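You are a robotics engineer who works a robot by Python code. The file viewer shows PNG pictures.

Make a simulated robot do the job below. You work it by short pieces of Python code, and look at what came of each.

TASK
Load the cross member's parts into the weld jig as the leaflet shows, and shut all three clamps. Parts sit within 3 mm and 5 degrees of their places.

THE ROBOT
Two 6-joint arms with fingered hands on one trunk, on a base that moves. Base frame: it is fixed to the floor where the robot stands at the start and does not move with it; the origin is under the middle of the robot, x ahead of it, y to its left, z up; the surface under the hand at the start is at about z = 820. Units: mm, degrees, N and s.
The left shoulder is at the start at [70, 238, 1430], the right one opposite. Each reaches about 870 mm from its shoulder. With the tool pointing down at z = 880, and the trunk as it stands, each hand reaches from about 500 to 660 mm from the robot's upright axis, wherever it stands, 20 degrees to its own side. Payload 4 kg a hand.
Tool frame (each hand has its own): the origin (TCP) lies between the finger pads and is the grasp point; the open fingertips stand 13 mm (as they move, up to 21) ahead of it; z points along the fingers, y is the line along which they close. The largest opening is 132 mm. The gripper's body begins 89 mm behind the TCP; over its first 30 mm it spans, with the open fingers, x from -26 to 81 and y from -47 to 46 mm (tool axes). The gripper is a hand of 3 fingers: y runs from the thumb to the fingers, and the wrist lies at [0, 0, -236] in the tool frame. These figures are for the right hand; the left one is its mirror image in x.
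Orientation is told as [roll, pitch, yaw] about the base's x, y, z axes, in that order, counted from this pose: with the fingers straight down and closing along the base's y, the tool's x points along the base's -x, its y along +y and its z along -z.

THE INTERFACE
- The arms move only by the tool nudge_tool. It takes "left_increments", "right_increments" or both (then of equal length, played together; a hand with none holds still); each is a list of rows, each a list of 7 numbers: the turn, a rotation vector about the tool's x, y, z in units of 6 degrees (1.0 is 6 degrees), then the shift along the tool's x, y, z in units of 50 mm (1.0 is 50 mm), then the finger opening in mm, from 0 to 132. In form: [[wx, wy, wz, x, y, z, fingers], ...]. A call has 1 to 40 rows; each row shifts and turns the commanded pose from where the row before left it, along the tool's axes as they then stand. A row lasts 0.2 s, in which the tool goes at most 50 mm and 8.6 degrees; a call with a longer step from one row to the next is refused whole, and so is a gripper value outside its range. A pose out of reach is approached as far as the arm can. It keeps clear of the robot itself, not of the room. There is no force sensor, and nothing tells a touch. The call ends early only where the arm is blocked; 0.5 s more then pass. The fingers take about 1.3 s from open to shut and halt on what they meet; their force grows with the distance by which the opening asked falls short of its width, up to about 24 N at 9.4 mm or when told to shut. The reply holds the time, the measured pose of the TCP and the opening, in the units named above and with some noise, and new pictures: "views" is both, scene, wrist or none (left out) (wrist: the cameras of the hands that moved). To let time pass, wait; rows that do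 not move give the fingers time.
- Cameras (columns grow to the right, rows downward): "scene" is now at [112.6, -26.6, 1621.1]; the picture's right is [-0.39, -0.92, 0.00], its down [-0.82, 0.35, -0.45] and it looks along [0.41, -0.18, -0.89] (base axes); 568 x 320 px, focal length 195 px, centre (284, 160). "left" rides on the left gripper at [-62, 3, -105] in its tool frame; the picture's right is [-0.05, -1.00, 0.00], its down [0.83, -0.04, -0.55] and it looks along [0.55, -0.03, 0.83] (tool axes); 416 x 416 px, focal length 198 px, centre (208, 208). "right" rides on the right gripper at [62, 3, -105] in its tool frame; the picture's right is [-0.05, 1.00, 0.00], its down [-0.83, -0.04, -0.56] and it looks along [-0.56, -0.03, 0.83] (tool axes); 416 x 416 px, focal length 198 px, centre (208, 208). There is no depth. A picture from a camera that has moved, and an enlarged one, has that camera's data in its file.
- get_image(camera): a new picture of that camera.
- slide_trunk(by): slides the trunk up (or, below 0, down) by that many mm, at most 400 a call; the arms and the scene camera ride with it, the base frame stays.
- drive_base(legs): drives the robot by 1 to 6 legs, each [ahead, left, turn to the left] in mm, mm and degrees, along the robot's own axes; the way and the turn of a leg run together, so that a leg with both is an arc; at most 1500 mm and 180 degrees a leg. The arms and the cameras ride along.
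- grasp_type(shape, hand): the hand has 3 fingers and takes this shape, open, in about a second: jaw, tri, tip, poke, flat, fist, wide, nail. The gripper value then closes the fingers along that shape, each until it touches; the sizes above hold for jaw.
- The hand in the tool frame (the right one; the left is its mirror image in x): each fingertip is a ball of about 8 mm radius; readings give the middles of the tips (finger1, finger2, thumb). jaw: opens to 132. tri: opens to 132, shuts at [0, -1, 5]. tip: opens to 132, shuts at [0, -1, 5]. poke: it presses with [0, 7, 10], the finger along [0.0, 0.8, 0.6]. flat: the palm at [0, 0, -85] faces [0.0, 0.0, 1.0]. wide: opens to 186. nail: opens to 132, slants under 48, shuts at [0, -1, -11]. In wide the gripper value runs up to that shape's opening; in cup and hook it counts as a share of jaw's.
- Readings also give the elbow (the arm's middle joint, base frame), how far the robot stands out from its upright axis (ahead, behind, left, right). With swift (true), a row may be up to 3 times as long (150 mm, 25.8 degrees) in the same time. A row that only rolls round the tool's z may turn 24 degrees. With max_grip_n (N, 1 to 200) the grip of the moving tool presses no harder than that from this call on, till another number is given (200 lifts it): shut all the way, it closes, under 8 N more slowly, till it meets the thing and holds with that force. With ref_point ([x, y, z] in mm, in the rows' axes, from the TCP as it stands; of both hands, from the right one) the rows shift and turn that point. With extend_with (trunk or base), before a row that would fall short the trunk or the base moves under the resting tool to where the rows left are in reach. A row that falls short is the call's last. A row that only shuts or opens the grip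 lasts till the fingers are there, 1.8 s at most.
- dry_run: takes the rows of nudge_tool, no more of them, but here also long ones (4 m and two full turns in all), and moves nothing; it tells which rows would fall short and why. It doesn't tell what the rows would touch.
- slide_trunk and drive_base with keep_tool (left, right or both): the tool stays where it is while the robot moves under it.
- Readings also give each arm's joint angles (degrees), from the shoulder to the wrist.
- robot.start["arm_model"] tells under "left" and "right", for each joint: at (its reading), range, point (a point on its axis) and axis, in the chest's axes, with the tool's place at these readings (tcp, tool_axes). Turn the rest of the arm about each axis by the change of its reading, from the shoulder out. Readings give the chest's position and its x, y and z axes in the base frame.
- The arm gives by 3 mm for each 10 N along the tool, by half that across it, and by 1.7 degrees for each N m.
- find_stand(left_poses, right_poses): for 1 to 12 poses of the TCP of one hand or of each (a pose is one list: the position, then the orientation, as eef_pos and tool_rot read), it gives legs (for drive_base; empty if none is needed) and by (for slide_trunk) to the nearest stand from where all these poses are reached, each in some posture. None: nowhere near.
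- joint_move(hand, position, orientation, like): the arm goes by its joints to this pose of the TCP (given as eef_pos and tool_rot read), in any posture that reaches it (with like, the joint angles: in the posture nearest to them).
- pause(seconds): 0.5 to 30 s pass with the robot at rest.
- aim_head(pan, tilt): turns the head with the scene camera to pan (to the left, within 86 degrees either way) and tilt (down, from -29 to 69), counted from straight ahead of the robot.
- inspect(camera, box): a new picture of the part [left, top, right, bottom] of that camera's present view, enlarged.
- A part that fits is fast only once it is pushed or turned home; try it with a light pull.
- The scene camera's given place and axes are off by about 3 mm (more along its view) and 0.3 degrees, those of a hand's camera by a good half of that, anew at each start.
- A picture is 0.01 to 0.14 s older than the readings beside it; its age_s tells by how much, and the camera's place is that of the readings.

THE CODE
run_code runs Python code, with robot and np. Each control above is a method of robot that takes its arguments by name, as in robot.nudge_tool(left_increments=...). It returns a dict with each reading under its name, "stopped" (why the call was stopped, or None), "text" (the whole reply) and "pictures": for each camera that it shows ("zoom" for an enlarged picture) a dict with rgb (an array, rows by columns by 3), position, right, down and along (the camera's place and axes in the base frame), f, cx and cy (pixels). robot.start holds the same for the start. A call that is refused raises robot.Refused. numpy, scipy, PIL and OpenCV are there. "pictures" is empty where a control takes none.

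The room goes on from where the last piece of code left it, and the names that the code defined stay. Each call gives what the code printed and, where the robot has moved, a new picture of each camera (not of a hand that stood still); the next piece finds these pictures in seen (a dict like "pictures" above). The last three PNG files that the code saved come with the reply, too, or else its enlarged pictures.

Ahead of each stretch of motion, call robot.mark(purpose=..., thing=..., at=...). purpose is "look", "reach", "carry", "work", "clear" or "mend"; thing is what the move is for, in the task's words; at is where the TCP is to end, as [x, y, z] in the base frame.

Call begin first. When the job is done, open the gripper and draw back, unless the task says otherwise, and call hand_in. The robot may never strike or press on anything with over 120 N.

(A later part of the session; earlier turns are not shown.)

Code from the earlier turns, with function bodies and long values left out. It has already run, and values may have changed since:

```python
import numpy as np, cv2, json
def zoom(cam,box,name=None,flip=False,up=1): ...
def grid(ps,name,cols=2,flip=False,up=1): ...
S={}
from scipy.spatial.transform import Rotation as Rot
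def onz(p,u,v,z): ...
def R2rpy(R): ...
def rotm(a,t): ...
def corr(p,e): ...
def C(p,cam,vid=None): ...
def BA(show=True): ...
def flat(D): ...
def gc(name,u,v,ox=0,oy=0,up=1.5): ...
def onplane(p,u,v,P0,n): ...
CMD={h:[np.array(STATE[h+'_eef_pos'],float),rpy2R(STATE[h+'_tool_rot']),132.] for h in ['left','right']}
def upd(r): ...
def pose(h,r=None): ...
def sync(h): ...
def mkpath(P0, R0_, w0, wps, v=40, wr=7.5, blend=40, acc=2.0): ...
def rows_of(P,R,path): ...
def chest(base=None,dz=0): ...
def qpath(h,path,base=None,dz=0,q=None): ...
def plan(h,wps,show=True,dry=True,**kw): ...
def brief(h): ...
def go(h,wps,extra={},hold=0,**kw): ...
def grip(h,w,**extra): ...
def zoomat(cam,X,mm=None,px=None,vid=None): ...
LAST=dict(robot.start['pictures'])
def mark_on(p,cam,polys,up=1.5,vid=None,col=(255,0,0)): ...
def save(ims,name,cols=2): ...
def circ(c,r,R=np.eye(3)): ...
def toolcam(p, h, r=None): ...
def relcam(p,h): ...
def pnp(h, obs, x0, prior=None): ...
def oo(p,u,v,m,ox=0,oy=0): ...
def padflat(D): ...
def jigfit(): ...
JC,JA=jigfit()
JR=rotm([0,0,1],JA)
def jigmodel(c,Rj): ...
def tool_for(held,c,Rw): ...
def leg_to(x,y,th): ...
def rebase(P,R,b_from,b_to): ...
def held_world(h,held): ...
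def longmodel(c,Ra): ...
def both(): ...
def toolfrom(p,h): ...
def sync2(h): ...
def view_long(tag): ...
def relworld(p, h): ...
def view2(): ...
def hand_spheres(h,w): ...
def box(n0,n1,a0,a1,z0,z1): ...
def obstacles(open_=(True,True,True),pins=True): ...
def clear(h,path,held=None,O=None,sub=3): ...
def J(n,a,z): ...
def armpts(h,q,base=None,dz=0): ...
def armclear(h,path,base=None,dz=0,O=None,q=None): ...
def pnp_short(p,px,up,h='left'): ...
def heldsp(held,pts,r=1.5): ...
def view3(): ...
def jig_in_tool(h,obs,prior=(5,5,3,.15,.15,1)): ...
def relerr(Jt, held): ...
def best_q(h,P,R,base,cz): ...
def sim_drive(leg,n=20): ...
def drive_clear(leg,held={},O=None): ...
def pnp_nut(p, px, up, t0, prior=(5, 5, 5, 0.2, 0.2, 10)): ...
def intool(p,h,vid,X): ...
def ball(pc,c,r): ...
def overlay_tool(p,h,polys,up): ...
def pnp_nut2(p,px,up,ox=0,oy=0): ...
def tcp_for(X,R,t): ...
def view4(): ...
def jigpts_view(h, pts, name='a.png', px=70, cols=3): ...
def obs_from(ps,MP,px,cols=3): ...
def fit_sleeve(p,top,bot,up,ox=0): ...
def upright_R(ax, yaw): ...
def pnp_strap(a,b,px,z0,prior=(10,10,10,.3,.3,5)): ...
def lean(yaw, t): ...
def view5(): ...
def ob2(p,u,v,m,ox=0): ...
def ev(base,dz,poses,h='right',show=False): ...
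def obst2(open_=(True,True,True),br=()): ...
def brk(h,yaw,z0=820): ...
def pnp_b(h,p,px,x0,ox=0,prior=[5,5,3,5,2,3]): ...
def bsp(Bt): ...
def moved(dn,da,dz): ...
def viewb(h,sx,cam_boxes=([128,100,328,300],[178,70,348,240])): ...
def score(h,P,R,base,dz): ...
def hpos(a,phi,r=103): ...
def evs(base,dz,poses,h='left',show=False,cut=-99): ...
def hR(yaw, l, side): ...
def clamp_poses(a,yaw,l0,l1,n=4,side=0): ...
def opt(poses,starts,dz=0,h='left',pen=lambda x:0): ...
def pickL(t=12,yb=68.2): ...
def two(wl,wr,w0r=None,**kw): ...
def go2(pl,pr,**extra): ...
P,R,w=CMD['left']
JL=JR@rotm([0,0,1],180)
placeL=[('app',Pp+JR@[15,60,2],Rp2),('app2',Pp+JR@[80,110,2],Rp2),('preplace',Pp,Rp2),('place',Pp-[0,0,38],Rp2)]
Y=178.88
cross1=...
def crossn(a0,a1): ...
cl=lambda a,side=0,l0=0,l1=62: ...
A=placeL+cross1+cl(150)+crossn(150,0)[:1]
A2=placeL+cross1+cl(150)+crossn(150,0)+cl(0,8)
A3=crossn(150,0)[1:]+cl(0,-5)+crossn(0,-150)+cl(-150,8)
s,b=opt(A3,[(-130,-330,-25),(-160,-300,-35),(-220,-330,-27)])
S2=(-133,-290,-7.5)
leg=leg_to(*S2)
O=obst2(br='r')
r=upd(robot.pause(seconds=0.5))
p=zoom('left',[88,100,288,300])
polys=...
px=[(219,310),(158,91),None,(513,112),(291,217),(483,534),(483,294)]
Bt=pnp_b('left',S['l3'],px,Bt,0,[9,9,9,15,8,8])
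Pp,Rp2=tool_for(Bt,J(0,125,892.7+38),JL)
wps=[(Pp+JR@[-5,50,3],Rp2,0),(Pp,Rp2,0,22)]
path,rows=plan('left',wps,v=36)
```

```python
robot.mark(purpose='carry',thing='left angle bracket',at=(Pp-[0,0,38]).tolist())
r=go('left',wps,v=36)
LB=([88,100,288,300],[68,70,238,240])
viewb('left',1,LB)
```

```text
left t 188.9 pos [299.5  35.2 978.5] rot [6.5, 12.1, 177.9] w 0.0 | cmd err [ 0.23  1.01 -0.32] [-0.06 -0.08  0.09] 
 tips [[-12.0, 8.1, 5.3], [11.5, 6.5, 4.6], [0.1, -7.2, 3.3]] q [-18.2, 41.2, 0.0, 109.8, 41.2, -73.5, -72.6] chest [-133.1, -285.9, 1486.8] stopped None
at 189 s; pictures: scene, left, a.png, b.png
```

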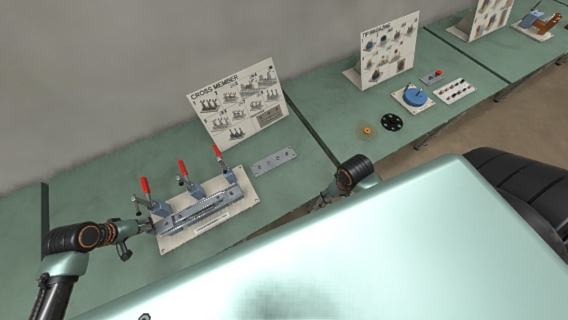

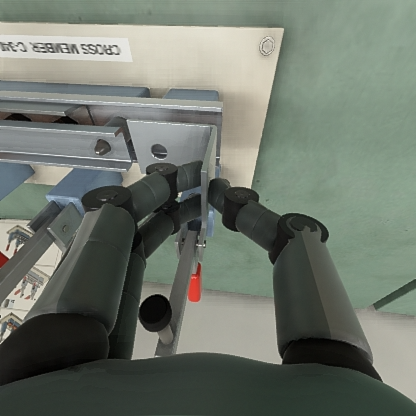

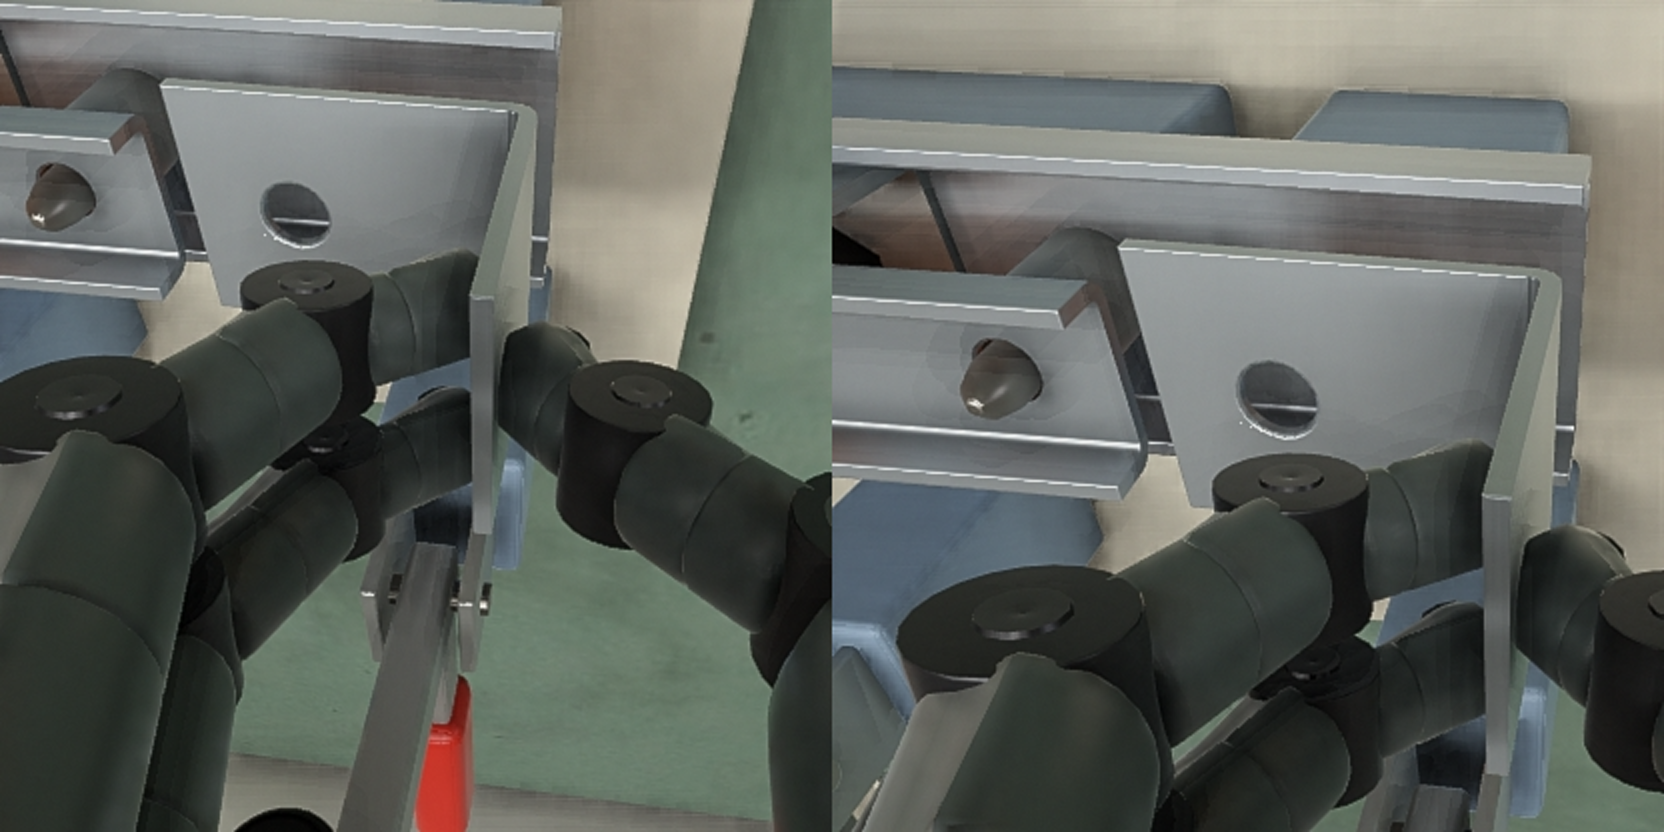

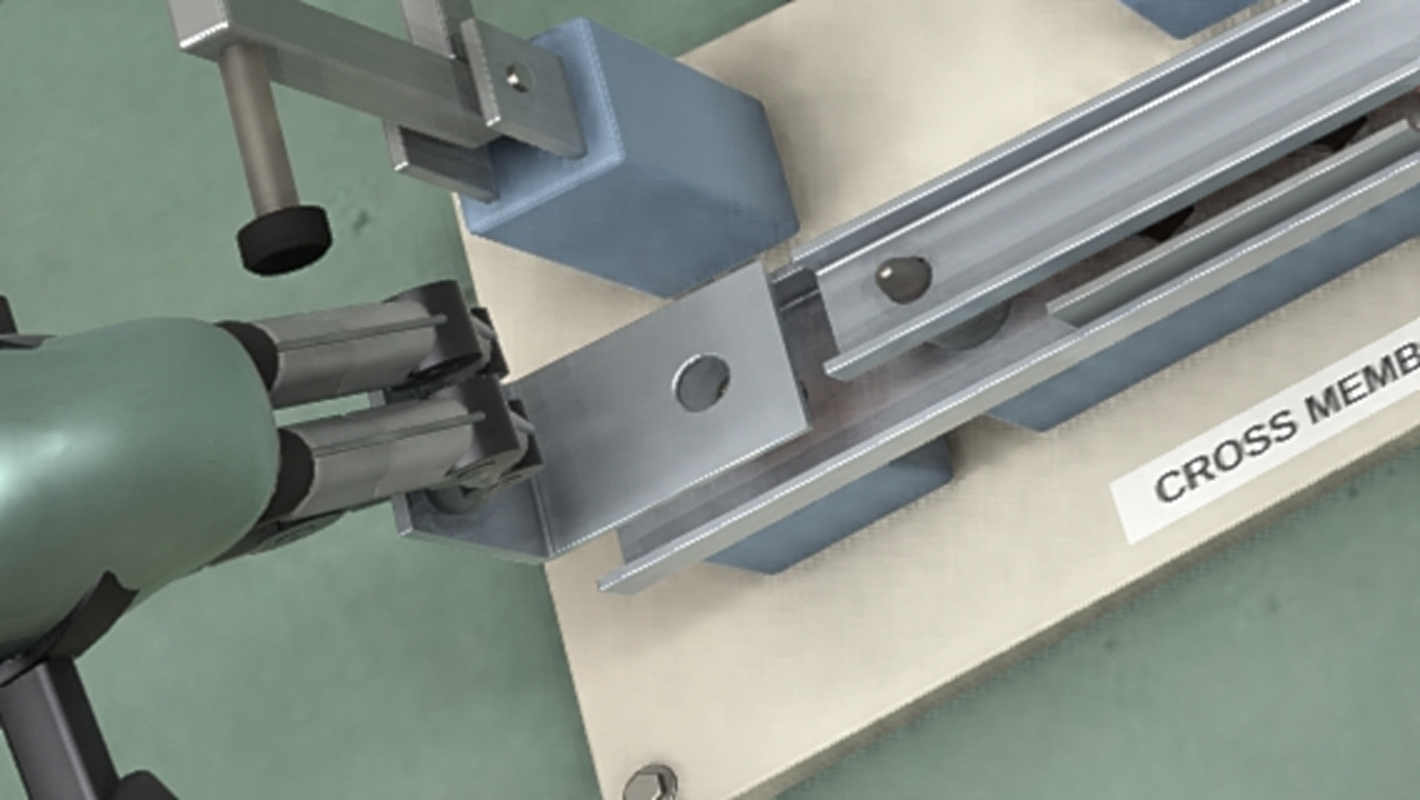

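```python
px=[(221,305),(161,87),None,(516,113),(295,214),(483,533),(483,297)]
Bt=pnp_b('left',S['r3'],px,Bt,0,prior=[9,9,9,15,8,8])
q=S['r4']
Jt=jig_in_tool('left',[ob2(q,973,408,(0,75,47.3),832),ob2(q,1584,188,(-28,170,15),832),ob2(q,1583,205,(-25,170,15),832),ob2(q,1057,311,(-17,95,45.8),832),ob2(q,1119,499,(17,95,45.8),832),ob2(q,1592,156,(-28,170,-3),832)],prior=(5,5,3,.3,.3,1))
t,e=relerr(Jt,Bt)
s=C(S['s2'],'scene')
zb=892.7+t[2]+3
for nm,uv,z in [('hole',(702,383),zb),('c1',(808,428),zb),('c2',(759,261),zb),('c3',(552,556),zb),('apex125',(725,390),919.5),('apex75',(884,273),940),('longcorner',(601,589),907.7),('long2',(1420,160),907.7)]:
    X=onz(s,uv[0]/2.5,uv[1]/2.5,z);print(nm,(X-JC)@JR)
```

```text
pnp [-9.07 37.44 52.56  0.39 -0.65  0.38] sd [0.27 0.22 0.6  0.28 0.33 0.28] res [-0.04  0.29 -0.55 -0.24  1.24 -0.23 -0.03  1.04 -0.38 -1.04 -0.2   0.28]
pnp [-13.65 156.31 103.8    0.11   0.15   0.35] sd [0.49 0.24 0.71 0.28 0.28 0.16] res [-1.57 -0.23 -0.22  0.45 -0.34  1.95  0.97 -0.51  1.36  0.64 -0.21 -2.38]
part in jig frame [ -1.52 124.02  37.35] [ -0.31  -0.79 179.93]
hole [ -0.56 125.07  43.33]
c1 [-24.07 105.06  43.33]
c2 [ 22.03 105.1   43.33]
c3 [-23.01 166.72  43.33]
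apex125 [  0.65 126.37  29.78]
apex75 [ 0.58 75.88 50.28]
longcorner [-26.76 170.39  17.98]
long2 [-26.39 -43.47  17.98]
at 189 s; pictures: none, as the robot has not moved
```

```python
P,R,w=CMD['left']
Hc=P+R@Bt[0]
M=rotm(JR[:,1],-0.6)@rotm(JR[:,0],-0.3)
P1,R1=moved(1.35,1.0,-6);P2,_=moved(1.35,1.0,-37.0)
r=go('left',[(P1,R1,0,6),(P2,R1,0,6)])
viewb('left',1,LB)
```

```text
left t 191.1 pos [299.9  36.3 940.9] rot [6.8, 12.5, 178.0] w 0.0 | cmd err [-0.24  0.87 -0.69] [-0.06  0.13  0.13] 
 tips [[-12.0, 8.1, 5.3], [11.5, 6.5, 4.6], [0.3, -7.0, 4.2]] q [-17.3, 35.9, 0.0, 103.4, 38.2, -69.9, -78.1] chest [-133.0, -286.1, 1486.8] stopped None
at 191 s; pictures: scene, left, a.png, b.png
```

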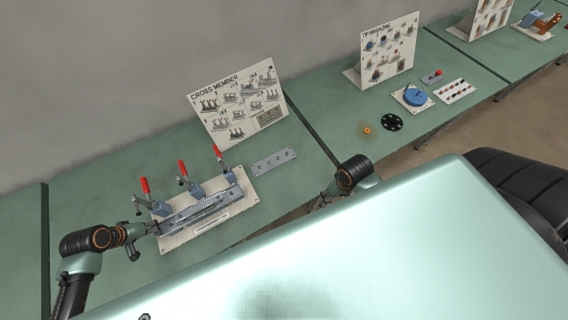

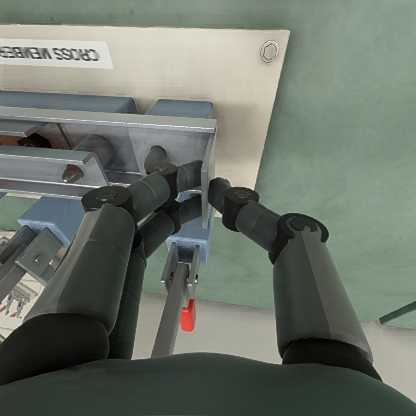

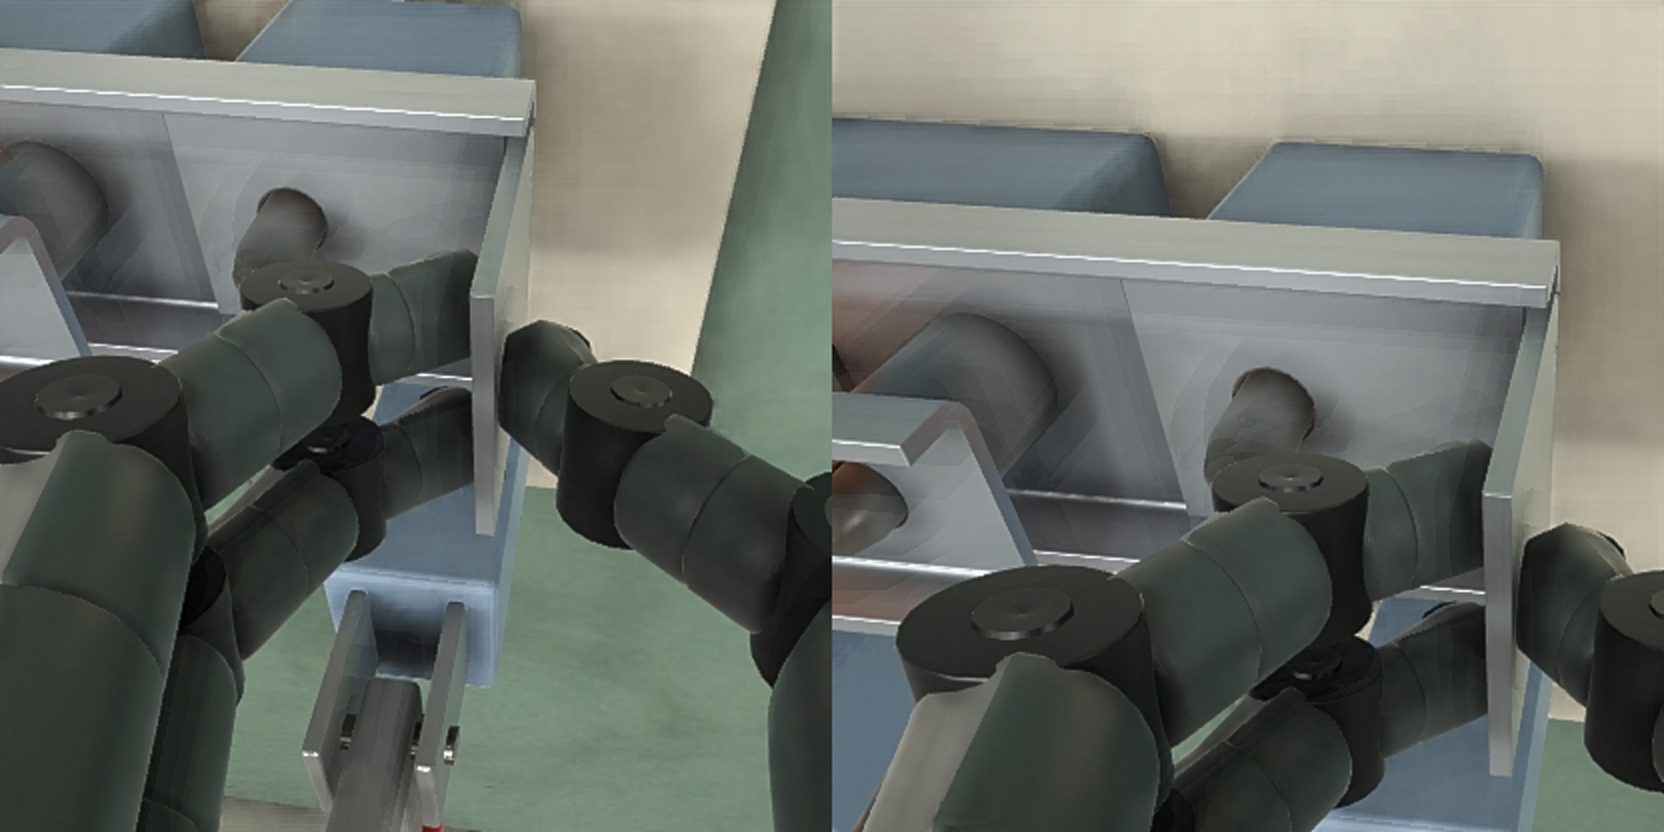

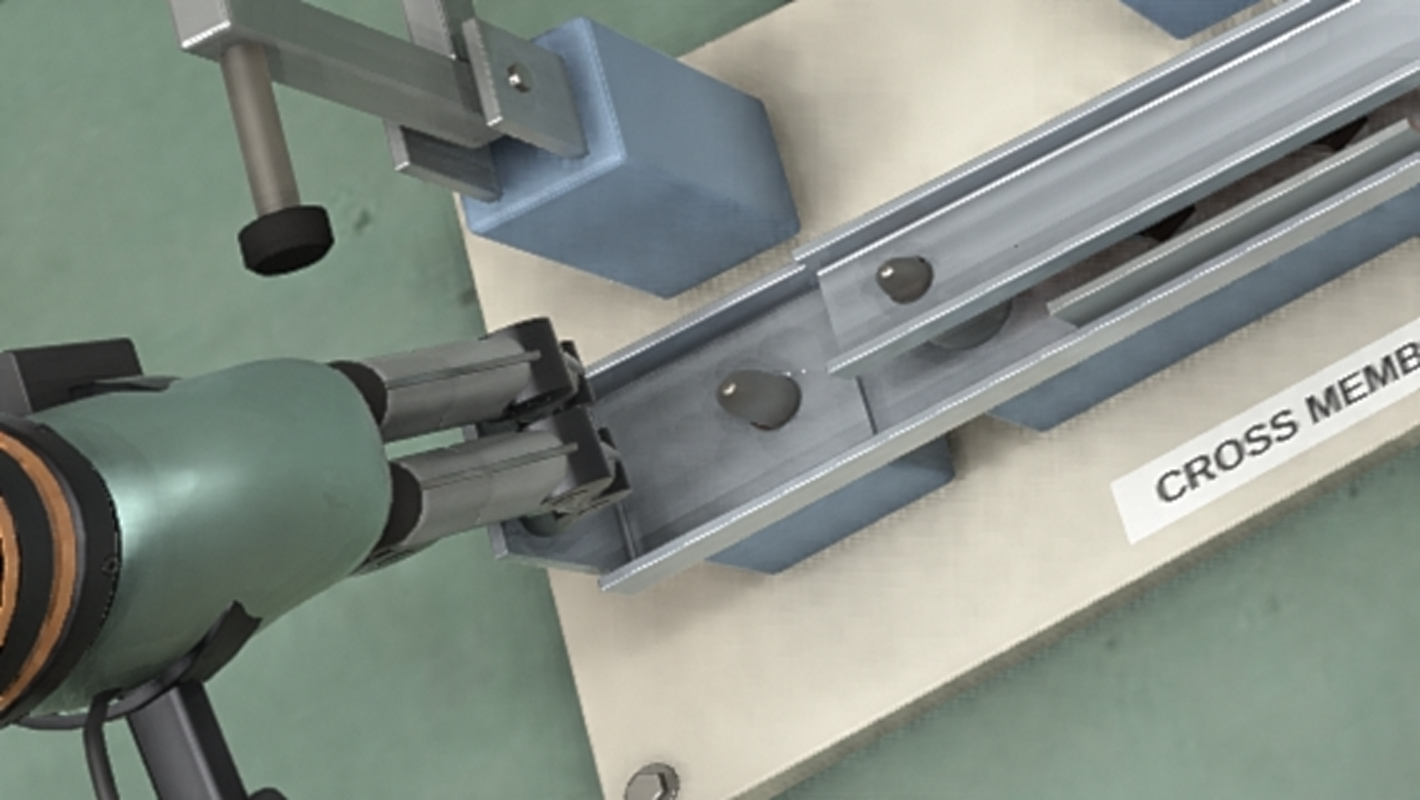

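```python
def clampmodel(a,th=0,pf=24.5,piv=(86,956.5)):
    c,s_=np.cos(np.radians(th)),np.sin(np.radians(th))
    f=lambda u,v,da:J(piv[0]+u*c-v*s_,a+da,piv[1]+u*s_+v*c) # u along the handle, v along the arm
    def bx(u0,u1,v0,v1,hw): 
        L=[np.array([f(u0,v0,d),f(u1,v0,d),f(u1,v1,d),f(u0,v1,d),f(u0,v0,d)]) for d in (-hw,hw)]
        return L+[np.array([f(u,v,-hw),f(u,v,hw)]) for u in (u0,u1) for v in (v0,v1)]
    return bx(53,124,-8,8,8)+bx(-7,7,0,98,6)+[np.array([f(0,0,-17),f(0,0,17)]),np.array([f(pf-86,85,0),f(18,85,0)])]
LAST['scene']=robot.get_image(camera='scene')['pictures']['scene']
ps=zoomat('scene',J(120,150,990),mm=200);S['c1']=ps
save([mark_on(ps,'scene',clampmodel(150,3),up=2.5,col=(255,255,0))],'a.png',1)
pl_=zoom('left',[110,235,250,375]);S['c2']=pl_
save([mark_on(pl_,'left',clampmodel(150,3),up=2,col=(255,255,0)),cv2.resize(pl_['rgb'],None,fx=2,fy=2,interpolation=cv2.INTER_CUBIC)],'b.png',2)
pr_=zoom('right',[330,150,416,236]);
save([cv2.resize(ps['rgb'],None,fx=2.5,fy=2.5,interpolation=cv2.INTER_CUBIC)],'c.png',1)
```

```text
at 191 s; pictures: a.png, b.png, c.png
```

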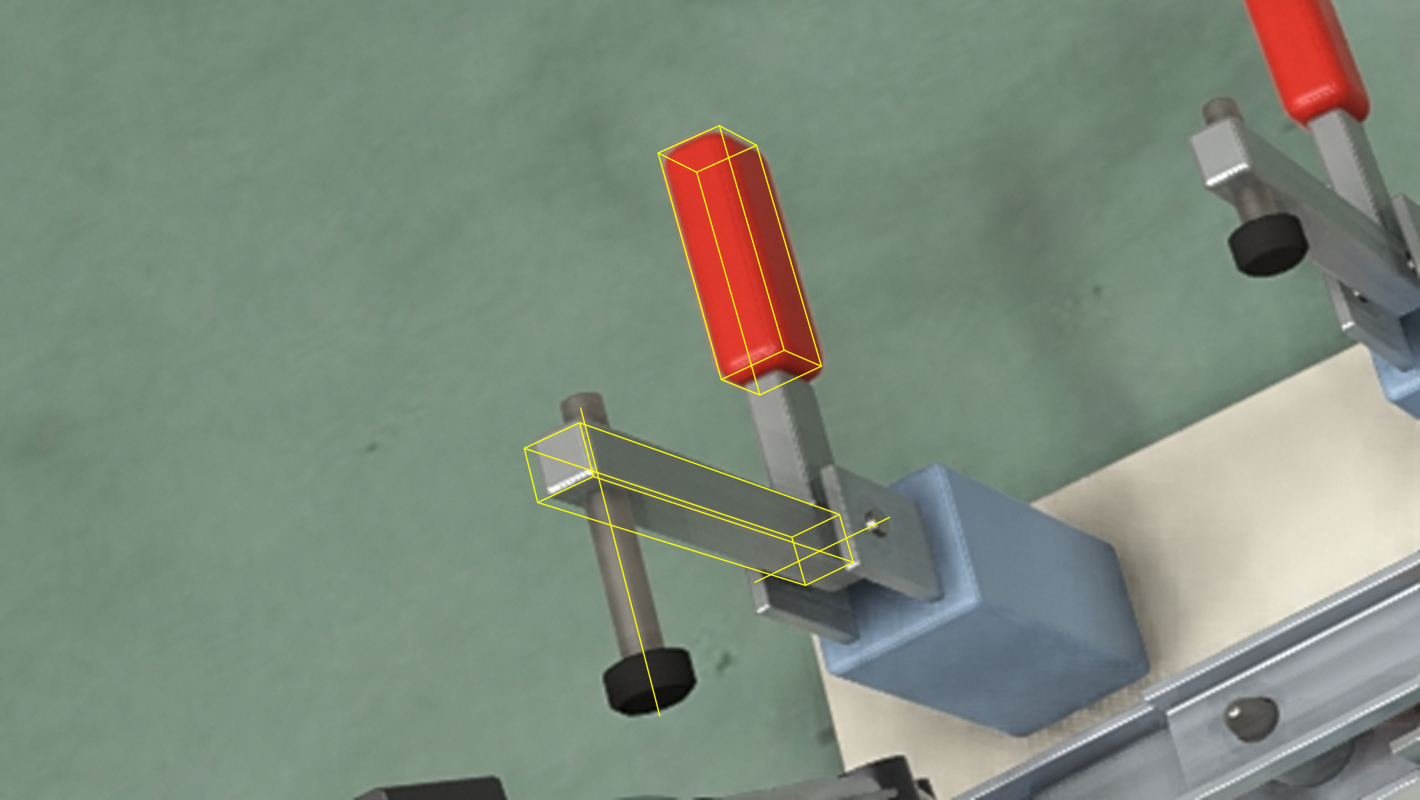

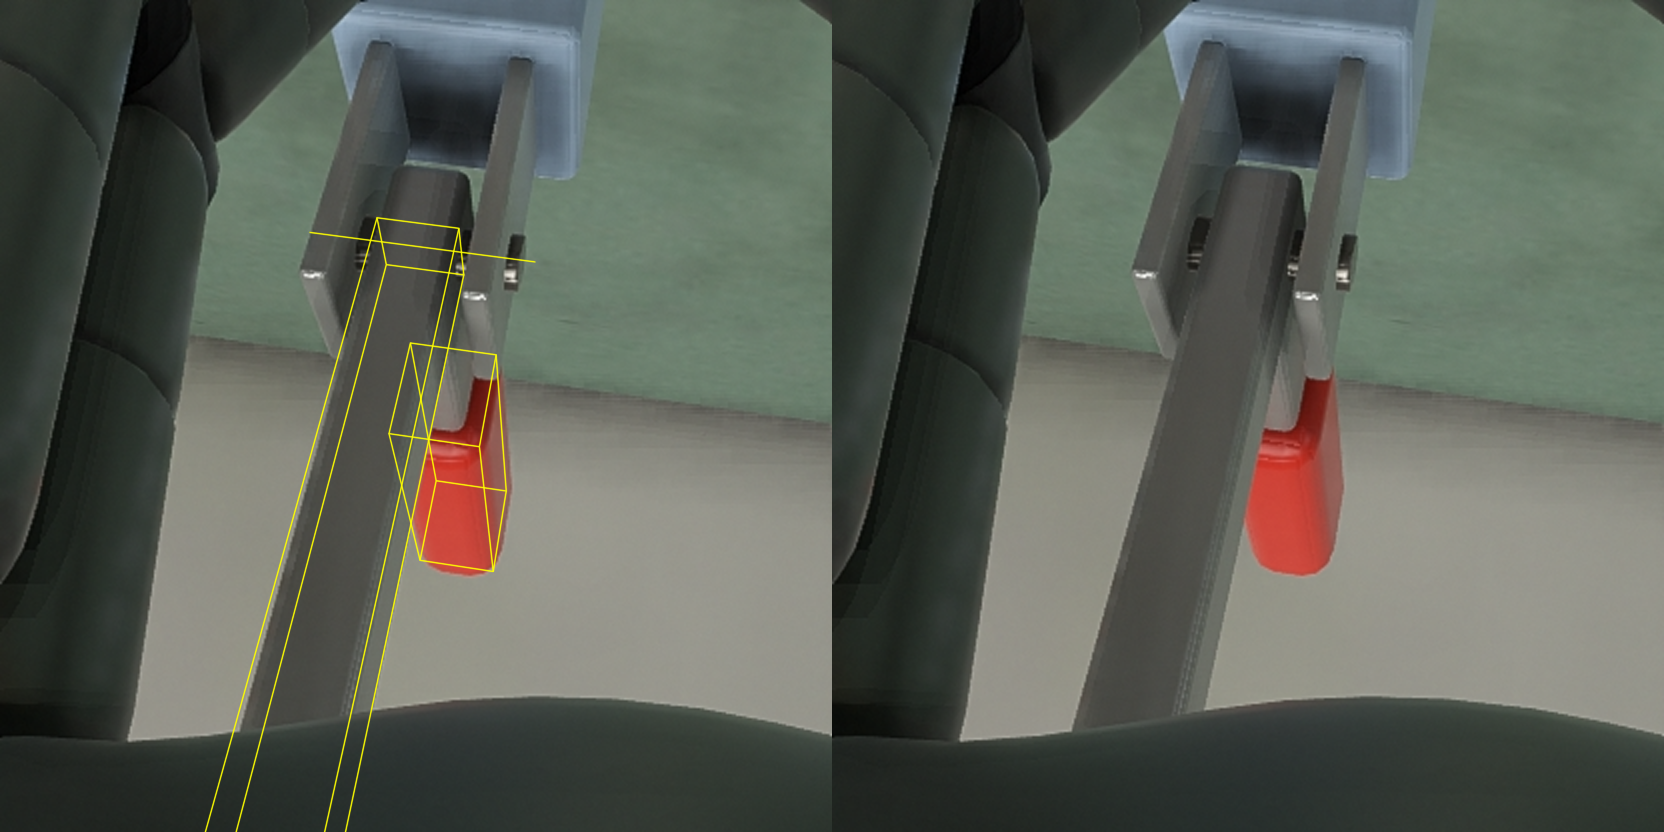

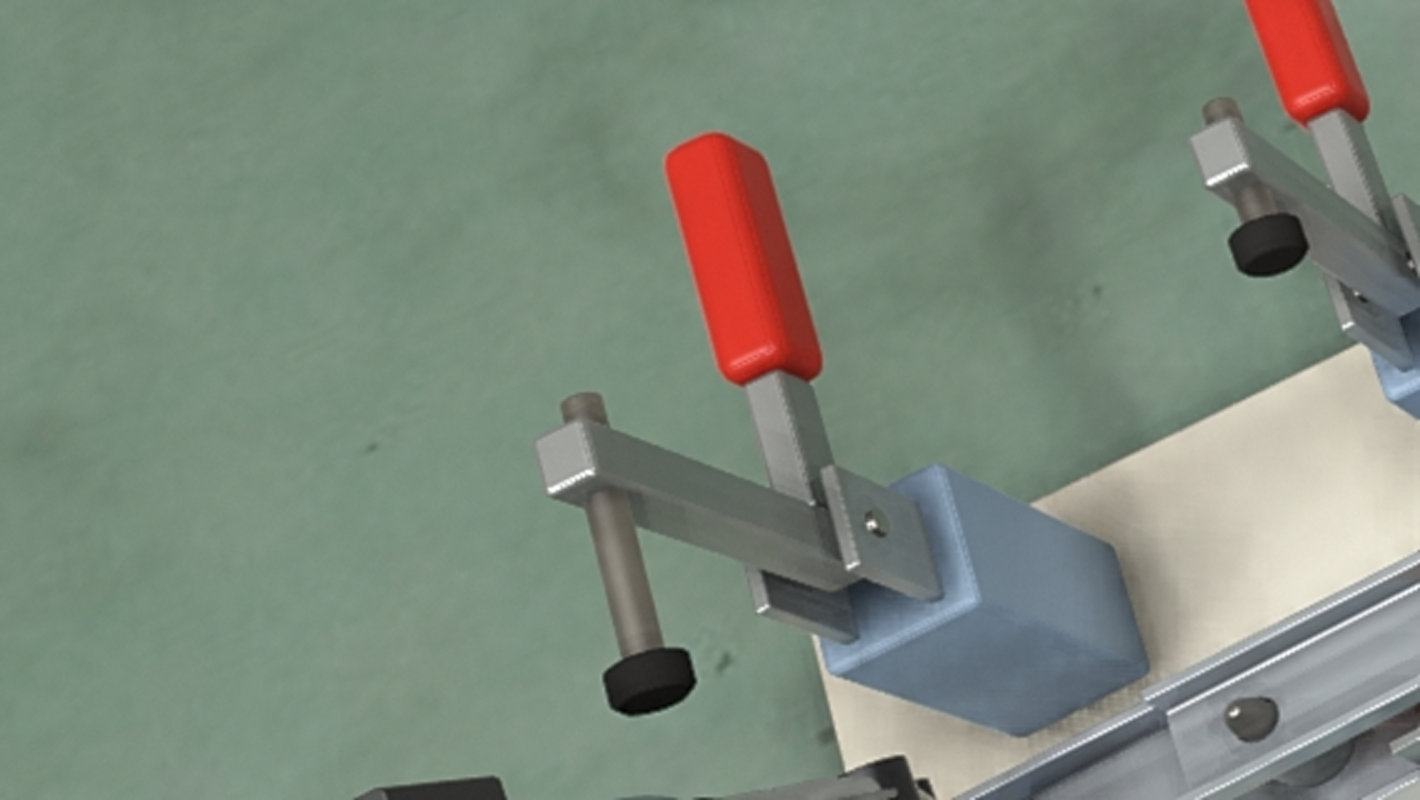

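```python
P,R,w=CMD['left']
O=obst2(br='rl')
Rh=lean(Y,2)
def hG(a,phi,R,r=103,d=1.5): # TCP for pads on the handle, d mm past its centre line
    ph=np.radians(phi);X=J(86+r*np.cos(ph)+d*np.sin(ph),a,956.5+r*np.sin(ph)-d*np.cos(ph));return X-R@[0,-0.5,4.6]
GL=hG(150,3.7,Rh);preL=GL-Rh@[0,0,36]
wps=[(P+R@[0,0,-30],None,28,16),(J(-22,168,1040),lean(Y,22),30,36),(J(-5,163,1092),lean(Y,24),32,36),(J(100,155,1095),lean(Y,12),38,40),(J(178,151,1050),Rh,44,36),(preL,Rh,44,24)]
CMD['left'][2]=24
path,rows=plan('left',wps);clear('left',path,O=O);armclear('left',path,O=O);clear('left',path[-1:]+[(GL,Rh,30)],O=O);CMD['left'][2]=0
```

```text
[299.  36. 945.] [  7.  13. 178.] 25 ([-17.0, 36.0, 0.0, 104.0, 38.0, -70.0, -78.0], 40)
[297.  37. 956.] [  7.  13. 178.] 26 ([-18.0, 38.0, 0.0, 106.0, 40.0, -71.0, -76.0], 38)
[292.  38. 976.] [  6.  14. 178.] 28 ([-21.0, 42.0, 0.0, 111.0, 40.0, -70.0, -71.0], 33)
[ 286.   37. 1006.] [  3.  17. 179.] 29 ([-26.0, 48.0, 0.0, 119.0, 37.0, -68.0, -62.0], 25)
[ 283.   34. 1040.] [  1.  21. 179.] 30 ([-30.0, 55.0, 0.0, 127.0, 33.0, -67.0, -51.0], 17)
[ 290.   31. 1071.] [  0.  23. 179.] 31 ([-30.0, 63.0, 0.0, 131.0, 34.0, -66.0, -43.0], 13)
[ 314.   27. 1090.] [ -0.  22. 179.] 33 ([-21.0, 57.0, 0.0, 129.0, 38.0, -76.0, -50.0], 15)
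[ 350.   24. 1094.] [ -0.  18. 179.] 35 ([-7.0, 43.0, 0.0, 121.0, 37.0, -90.0, -63.0], 23)
[ 387.   20. 1092.] [ -0.  13. 179.] 37 ([5.0, 33.0, 0.0, 111.0, 32.0, -100.0, -72.0], 15)
[ 421.   17. 1082.] [ -0.   9. 179.] 40 ([15.0, 26.0, 0.0, 99.0, 26.0, -104.0, -79.0], 11)
[ 451.   15. 1065.] [ -0.   5. 179.] 42 ([22.0, 22.0, 0.0, 86.0, 21.0, -104.0, -85.0], 11)
[ 473.   13. 1046.] [ -0.   3. 179.] 44 ([28.0, 19.0, 0.0, 75.0, 17.0, -101.0, -88.0], 14)
[ 483.   12. 1024.] [ -0.   2. 179.] 44 ([31.0, 17.0, 0.0, 68.0, 15.0, -97.0, -90.0], 18)
[ 486.   12. 1008.] [ -0.   2. 179.] 44 ([31.0, 17.0, 0.0, 64.0, 14.0, -94.0, -91.0], 21)
[ 487.   12. 1002.] [ -0.   2. 179.] 44 ([31.0, 17.0, 0.0, 62.0, 14.0, -93.0, -91.0], 22)
every row is in reach
left fingertips at the last pose, as now bent (base frame): [[473.0, 6.0, 997.0], [497.0, 6.0, 998.0], [486.0, 19.0, 998.0]]
clear [('brL', (8.8, 1)), ('pin125', (17.5, 0)), ('pad0', (18.6, 5)), ('spin0', (19.2, 5)), ('arm0', (21.8, 9)), ('handle0', (21.9, 14))]
arm [('pad0', (101.8, 0)), ('spin0', (106.3, 0)), ('arm0', (124.3, 14))] last q [ 31.  17.   0.  62.  14. -93. -91.] elbow [ 161.81    5.99 1240.79]
clear [('plate0', (-8.5, 0)), ('pad0', (-8.0, 0)), ('spin0', (-2.8, 0)), ('arm0', (-2.1, 0)), ('handle0', (3.6, 0)), ('post0', (12.1, 0))]
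at 191 s; pictures: scene
```

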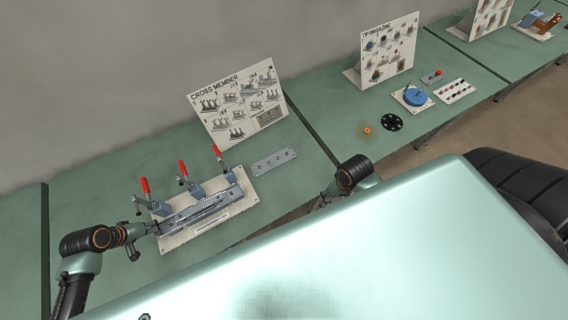

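```python
robot.mark(purpose='clear',thing='left angle bracket',at=(P+R@[0,0,-30]).tolist())
r=grip('left',24)
robot.mark(purpose='reach',thing='left clamp',at=GL.tolist())
r=go('left',wps)
def viewc(a,th,X=None):
    LAST['scene']=robot.get_image(camera='scene')['pictures']['scene']
    ps=zoomat('scene',J(90,a,985) if X is None else X,mm=200);S['c1']=ps
    save([mark_on(ps,'scene',clampmodel(a,th,24.5 if a else 57.5),up=2.5,col=(255,255,0))],'a.png',1)
    pl_=zoom('left',[83,30,333,280]);S['c2']=pl_
    save([mark_on(pl_,'left',clampmodel(a,th,24.5 if a else 57.5),up=2,col=(255,255,0)),cv2.resize(pl_['rgb'],None,fx=2,fy=2,interpolation=cv2.INTER_CUBIC)],'b.png',2)
viewc(150,3.5)
S['s2']=zoomat('scene',J(0,100,920),mm=100);grid([S['s2']],'c.png',cols=1,up=2.5)
```

```text
left t 192.4 pos [299.4  36.3 941.4] rot [6.8, 12.5, 178.0] w 23.8 | cmd err [-0.74  0.87 -0.19] [-0.06  0.13  0.13] 
 tips [[-12.2, 19.5, 4.9], [12.0, 19.5, 6.1], [0.4, -20.4, 4.1]] q [-17.3, 36.0, 0.0, 103.4, 38.3, -70.0, -78.1] chest [-132.7, -286.3, 1486.4] stopped None
left t 196.4 pos [ 483.7   12.4 1003. ] rot [0.1, 1.9, 178.7] w 43.2 | cmd err [-3.22  0.87  0.77] [-0.1   0.1  -0.18] 
 tips [[-11.8, 29.4, 4.7], [11.8, 29.3, 4.7], [0.3, -31.5, 3.3]] q [30.1, 17.0, 0.0, 64.9, 14.9, -93.9, -90.7] chest [-132.1, -287.3, 1487.3] stopped None
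at 196 s; pictures: scene, left, a.png, b.png, c.png
```

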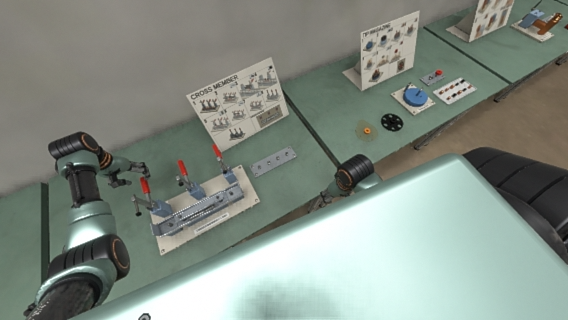

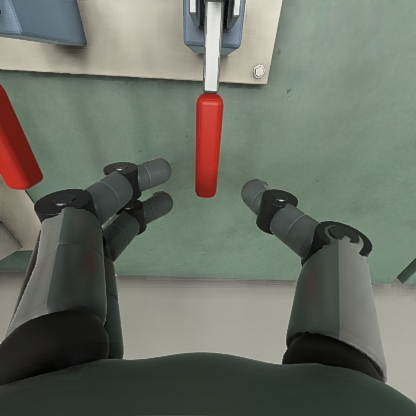

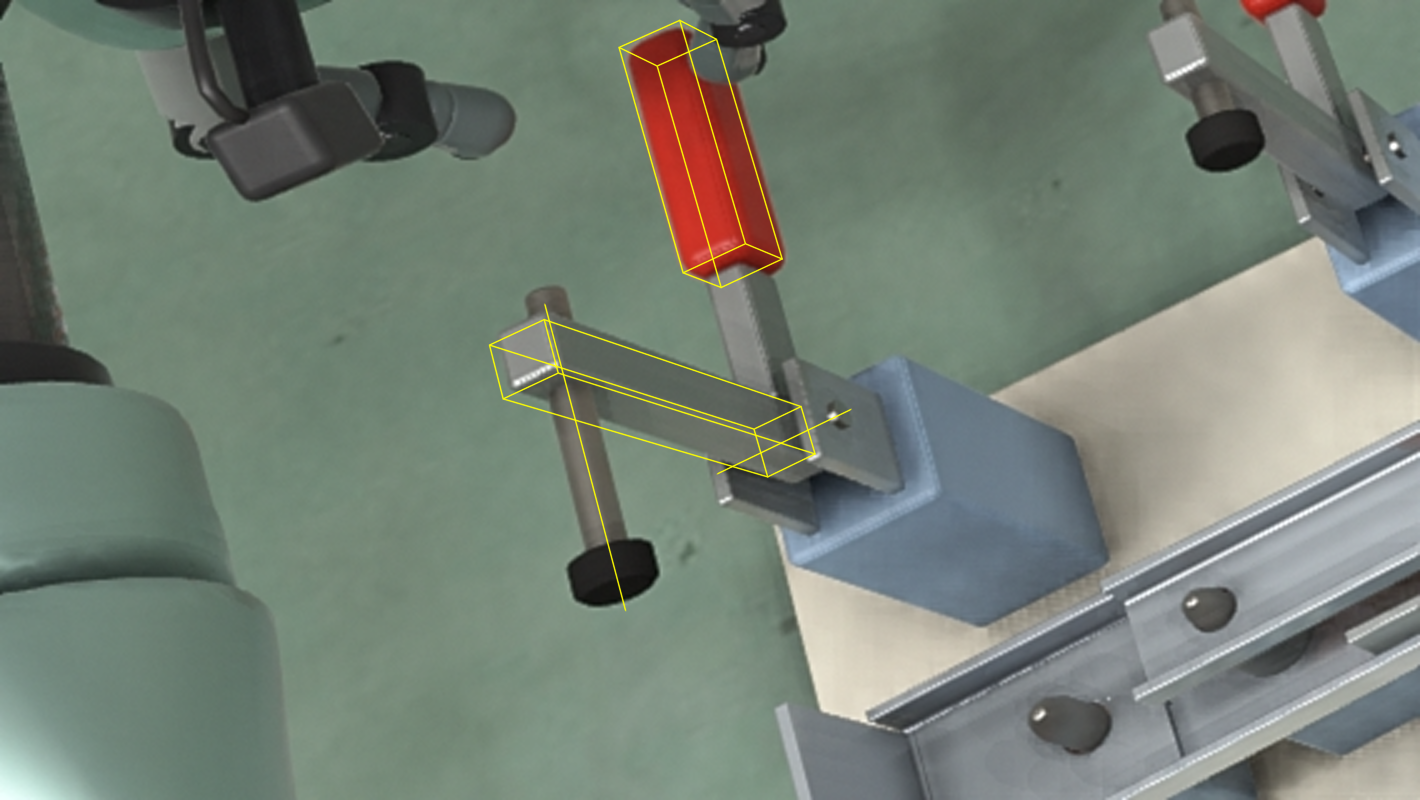

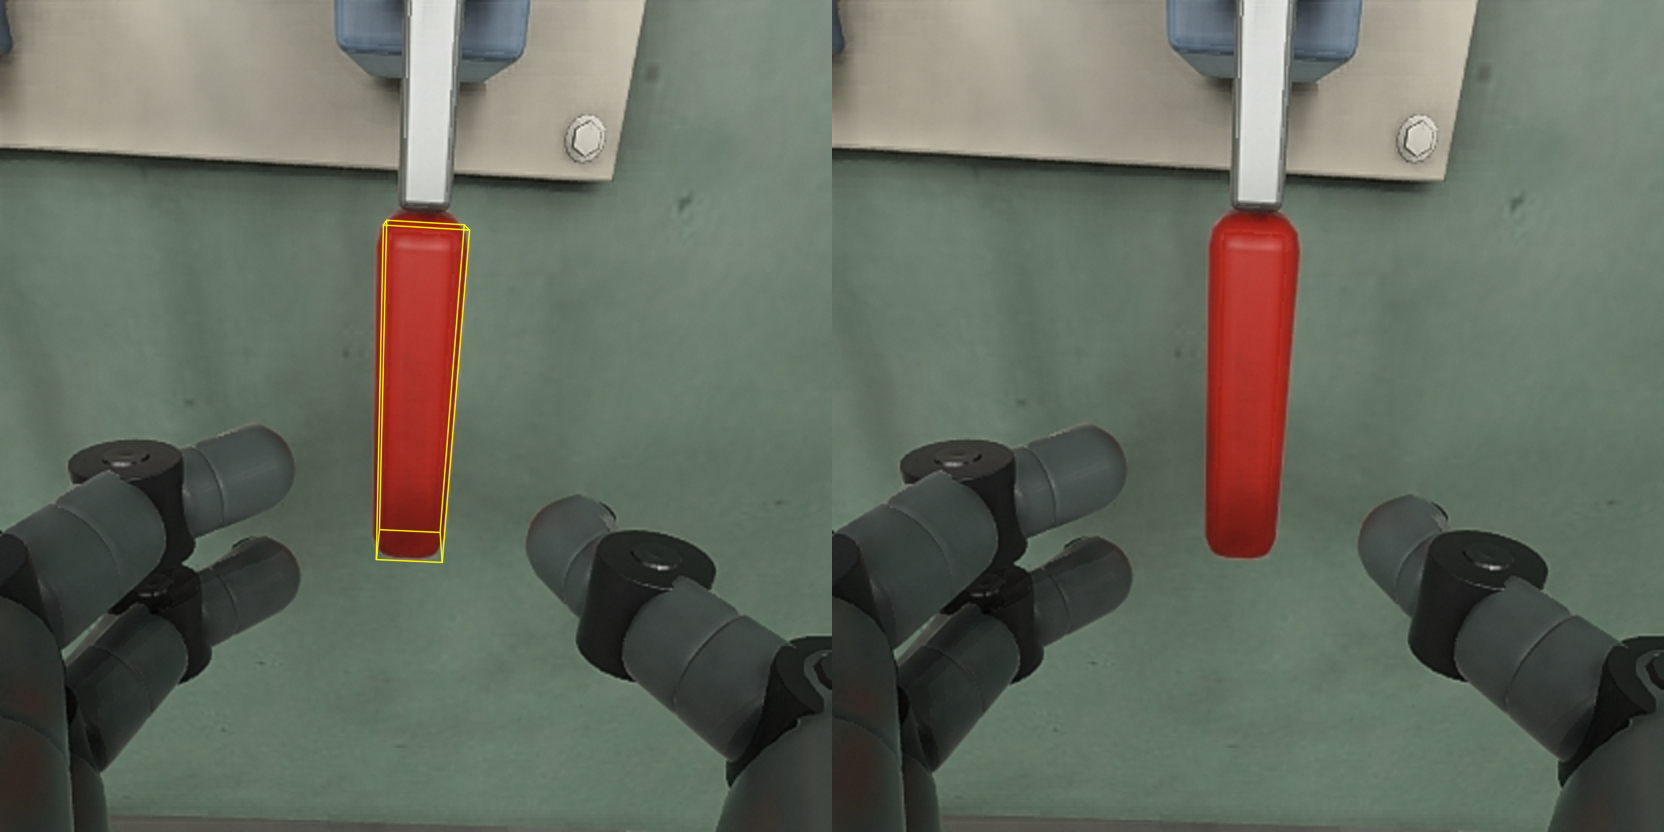

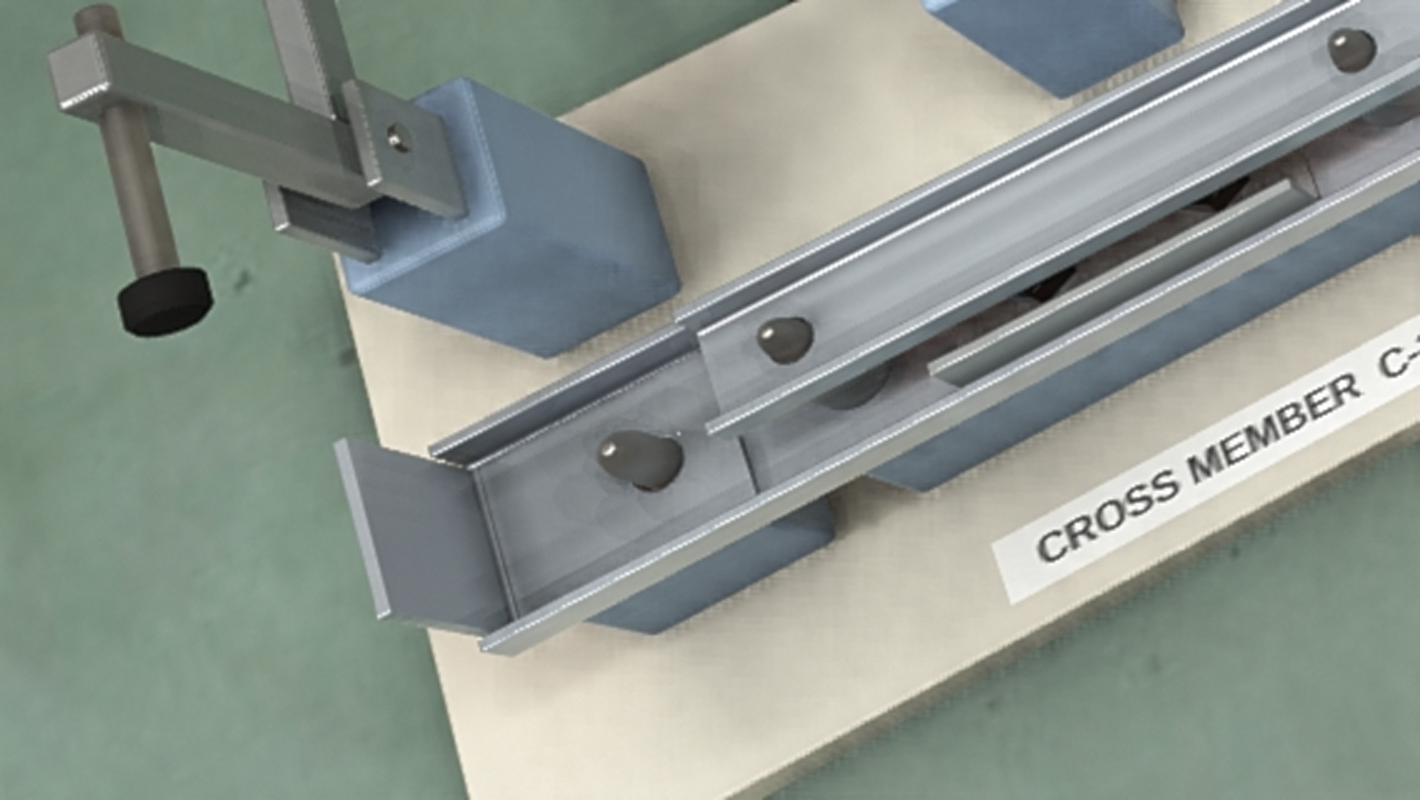

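```python
def handle_off(p,a,pix,ox=832):
    P,R,w=CMD['left'];rc=relcam(p,'left');o=[]
    for (u,v) in pix:
        n_=JR@[-np.sin(np.radians(3.7)),0,np.cos(np.radians(3.7))]
        X=onplane(rc,(u-ox)/2,v/2,R.T@(J(86,a,956.5)+8*n_-P),R.T@n_);o.append((P+R@X-JC)@JR+[0,-a,JC[2]])
    print(np.array(o));return np.array(o)
o=handle_off(S['c2'],150,[(1254,243),(1248,400),(1241,556),(1209,260),(1298,260)])
def arc(a,G0,R0_,l1=66,ph1=91.5,N=14,ph0=3.7,l0=2):
    # rigid turn of the grasp point about the pivot; the hand's lean lags
    piv=J(86,a,956.5);pad0=G0+R0_@[0,-0.5,4.6];out=[]
    t=np.linspace(0,1,N+1)[1:];s=np.interp(t,*(lambda tt,v:(tt,np.cumsum(v)/v.sum()))(np.linspace(0,1,201),np.interp(np.linspace(0,1,201),[0,.18,.62,.85,1],[0.15,1,1,.5,.25])))
    for k in s:
        R=rotm(JR[:,1],-(l1-l0)*k)@R0_;X=piv+rotm(JR[:,1],-(ph1-ph0)*k)@(pad0-piv);out.append((X-R@[0,-0.5,4.6],R,0))
    return out,ph0+(ph1-ph0)*s
def clampclear(a,path,phs,w=14):
    res=[]
    for (P,R,_),ph in zip(path,phs):
        sp=hand_spheres('left',w);X=(P+sp[:,:3]@R.T-J(86,a,956.5))@JR;c,s_=np.cos(np.radians(ph)),np.sin(np.radians(ph))
        U=np.c_[X[:,0]*c+X[:,2]*s_,X[:,1],-X[:,0]*s_+X[:,2]*c]
        d=[(np.linalg.norm(np.maximum(0,np.maximum(np.array(lo)-U,U-np.array(hi))),axis=1)-sp[:,3]).min() for lo,hi in [((-8,-6,0),(8,6,98)),((-62,-9,76),(20,9,94))]]
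        res.append(round(min(d)))
    print('own clamp',res)
GL2=GL+JR@[0,o[:3,1].mean(),0]
path,phs=arc(150,GL2,Rh);clampclear(150,path,phs)
for (p_,r_,w_),q,ph in zip(path,qpath('left',path),phs): print(round(ph),np.round(p_),np.round(R2rpy(r_)),np.round(q).tolist())
O2={k:v for k,v in O.items() if not k.endswith('0')};armclear('left',path,O=O2);clear('left',path,O=O2)
```

```text
[[142.    -0.38 968.14]
 [170.99   0.08 970.01]
 [208.09   0.42 972.41]
 [145.26  -8.65 968.35]
 [144.37   8.03 968.29]]
own clamp [15, 19, 23, 28, 33, 38, 43, 48, 52, 56, 60, 62, 64, 66]
6 [488.  12. 971.] [ -0.   4. 179.] [30.0, 16.0, 0.0, 59.0, 14.0, -86.0, -91.0]
12 [486.  12. 981.] [ -0.   8. 179.] [26.0, 17.0, 0.0, 67.0, 15.0, -86.0, -90.0]
20 [482.  12. 994.] [ -0.  14. 179.] [20.0, 19.0, 0.0, 77.0, 17.0, -84.0, -87.0]
28 [ 476.   12. 1008.] [ -0.  20. 179.] [14.0, 20.0, 0.0, 85.0, 18.0, -80.0, -85.0]
36 [ 468.   12. 1020.] [ -0.  25. 179.] [8.0, 22.0, 0.0, 93.0, 19.0, -76.0, -82.0]
44 [ 458.   12. 1031.] [ -0.  31. 179.] [2.0, 25.0, 0.0, 100.0, 19.0, -70.0, -79.0]
52 [ 447.   12. 1041.] [ -0.  37. 179.] [-4.0, 27.0, 0.0, 105.0, 18.0, -64.0, -75.0]
60 [ 435.   13. 1049.] [ -0.  43. 179.] [-10.0, 29.0, 0.0, 110.0, 15.0, -56.0, -70.0]
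68 [ 422.   13. 1055.] [ -0.  49. 179.] [-16.0, 30.0, 0.0, 113.0, 10.0, -48.0, -65.0]
75 [ 409.   13. 1058.] [ -0.  54. 179.] [-21.0, 31.0, 0.0, 115.0, 4.0, -41.0, -60.0]
81 [ 399.   13. 1060.] [ -0.  58. 179.] [-25.0, 30.0, 0.0, 116.0, -3.0, -34.0, -54.0]
86 [ 391.   13. 1061.] [ -0.  62. 179.] [-28.0, 30.0, 0.0, 116.0, -10.0, -30.0, -48.0]
89 [ 385.   14. 1061.] [ -0.  64. 179.] [-30.0, 29.0, 0.0, 115.0, -16.0, -26.0, -43.0]
92 [ 380.   14. 1061.] [ -0.  66. 179.] [-31.0, 29.0, 0.0, 115.0, -22.0, -24.0, -38.0]
arm [('arm1', (157.4, 0)), ('pad1', (159.6, 0)), ('spin1', (165.5, 0))] last q [-31.  29.   0. 115. -22. -24. -38.] elbow [-130.26  109.69 1230.27]
clear [('brL', (85.3, 13)), ('pad1', (89.5, 10)), ('arm1', (90.9, 7)), ('spin1', (93.8, 6)), ('handle1', (94.4, 0)), ('strap', (102.7, 13))]
at 196 s; pictures: none, as the robot has not moved
```

```python
robot.mark(purpose='reach',thing='left clamp',at=GL2.tolist())
r=go('left',[(GL2,Rh,30,16)])
r=grip('left',0,max_grip_n=200)
viewc(150,3.5)
```

```text
left t 197.8 pos [485.5  14.6 965.9] rot [0.1, 1.9, 178.7] w 30.6 | cmd err [-2.68  3.05 -0.35] [-0.1   0.1  -0.18] 
 tips [[-11.6, 22.8, 5.3], [12.2, 22.8, 5.4], [-0.2, -24.5, 3.9]] q [30.9, 15.9, 0.0, 57.2, 13.7, -87.0, -92.1] chest [-132.1, -287.2, 1487.3] stopped None
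left t 199.8 pos [486.7  12.5 965.9] rot [0.0, 1.8, 178.9] w 14.5 | cmd err [-1.48  0.95 -0.35] [0.   0.2  0.02] 
 tips [[-12.4, 15.0, 5.4], [12.5, 15.2, 4.4], [0.0, -13.6, 3.0]] q [31.1, 15.9, 0.0, 56.8, 13.8, -87.0, -92.1] chest [-132.1, -287.4, 1487.3] stopped None
at 200 s; pictures: scene, left, a.png, b.png
```

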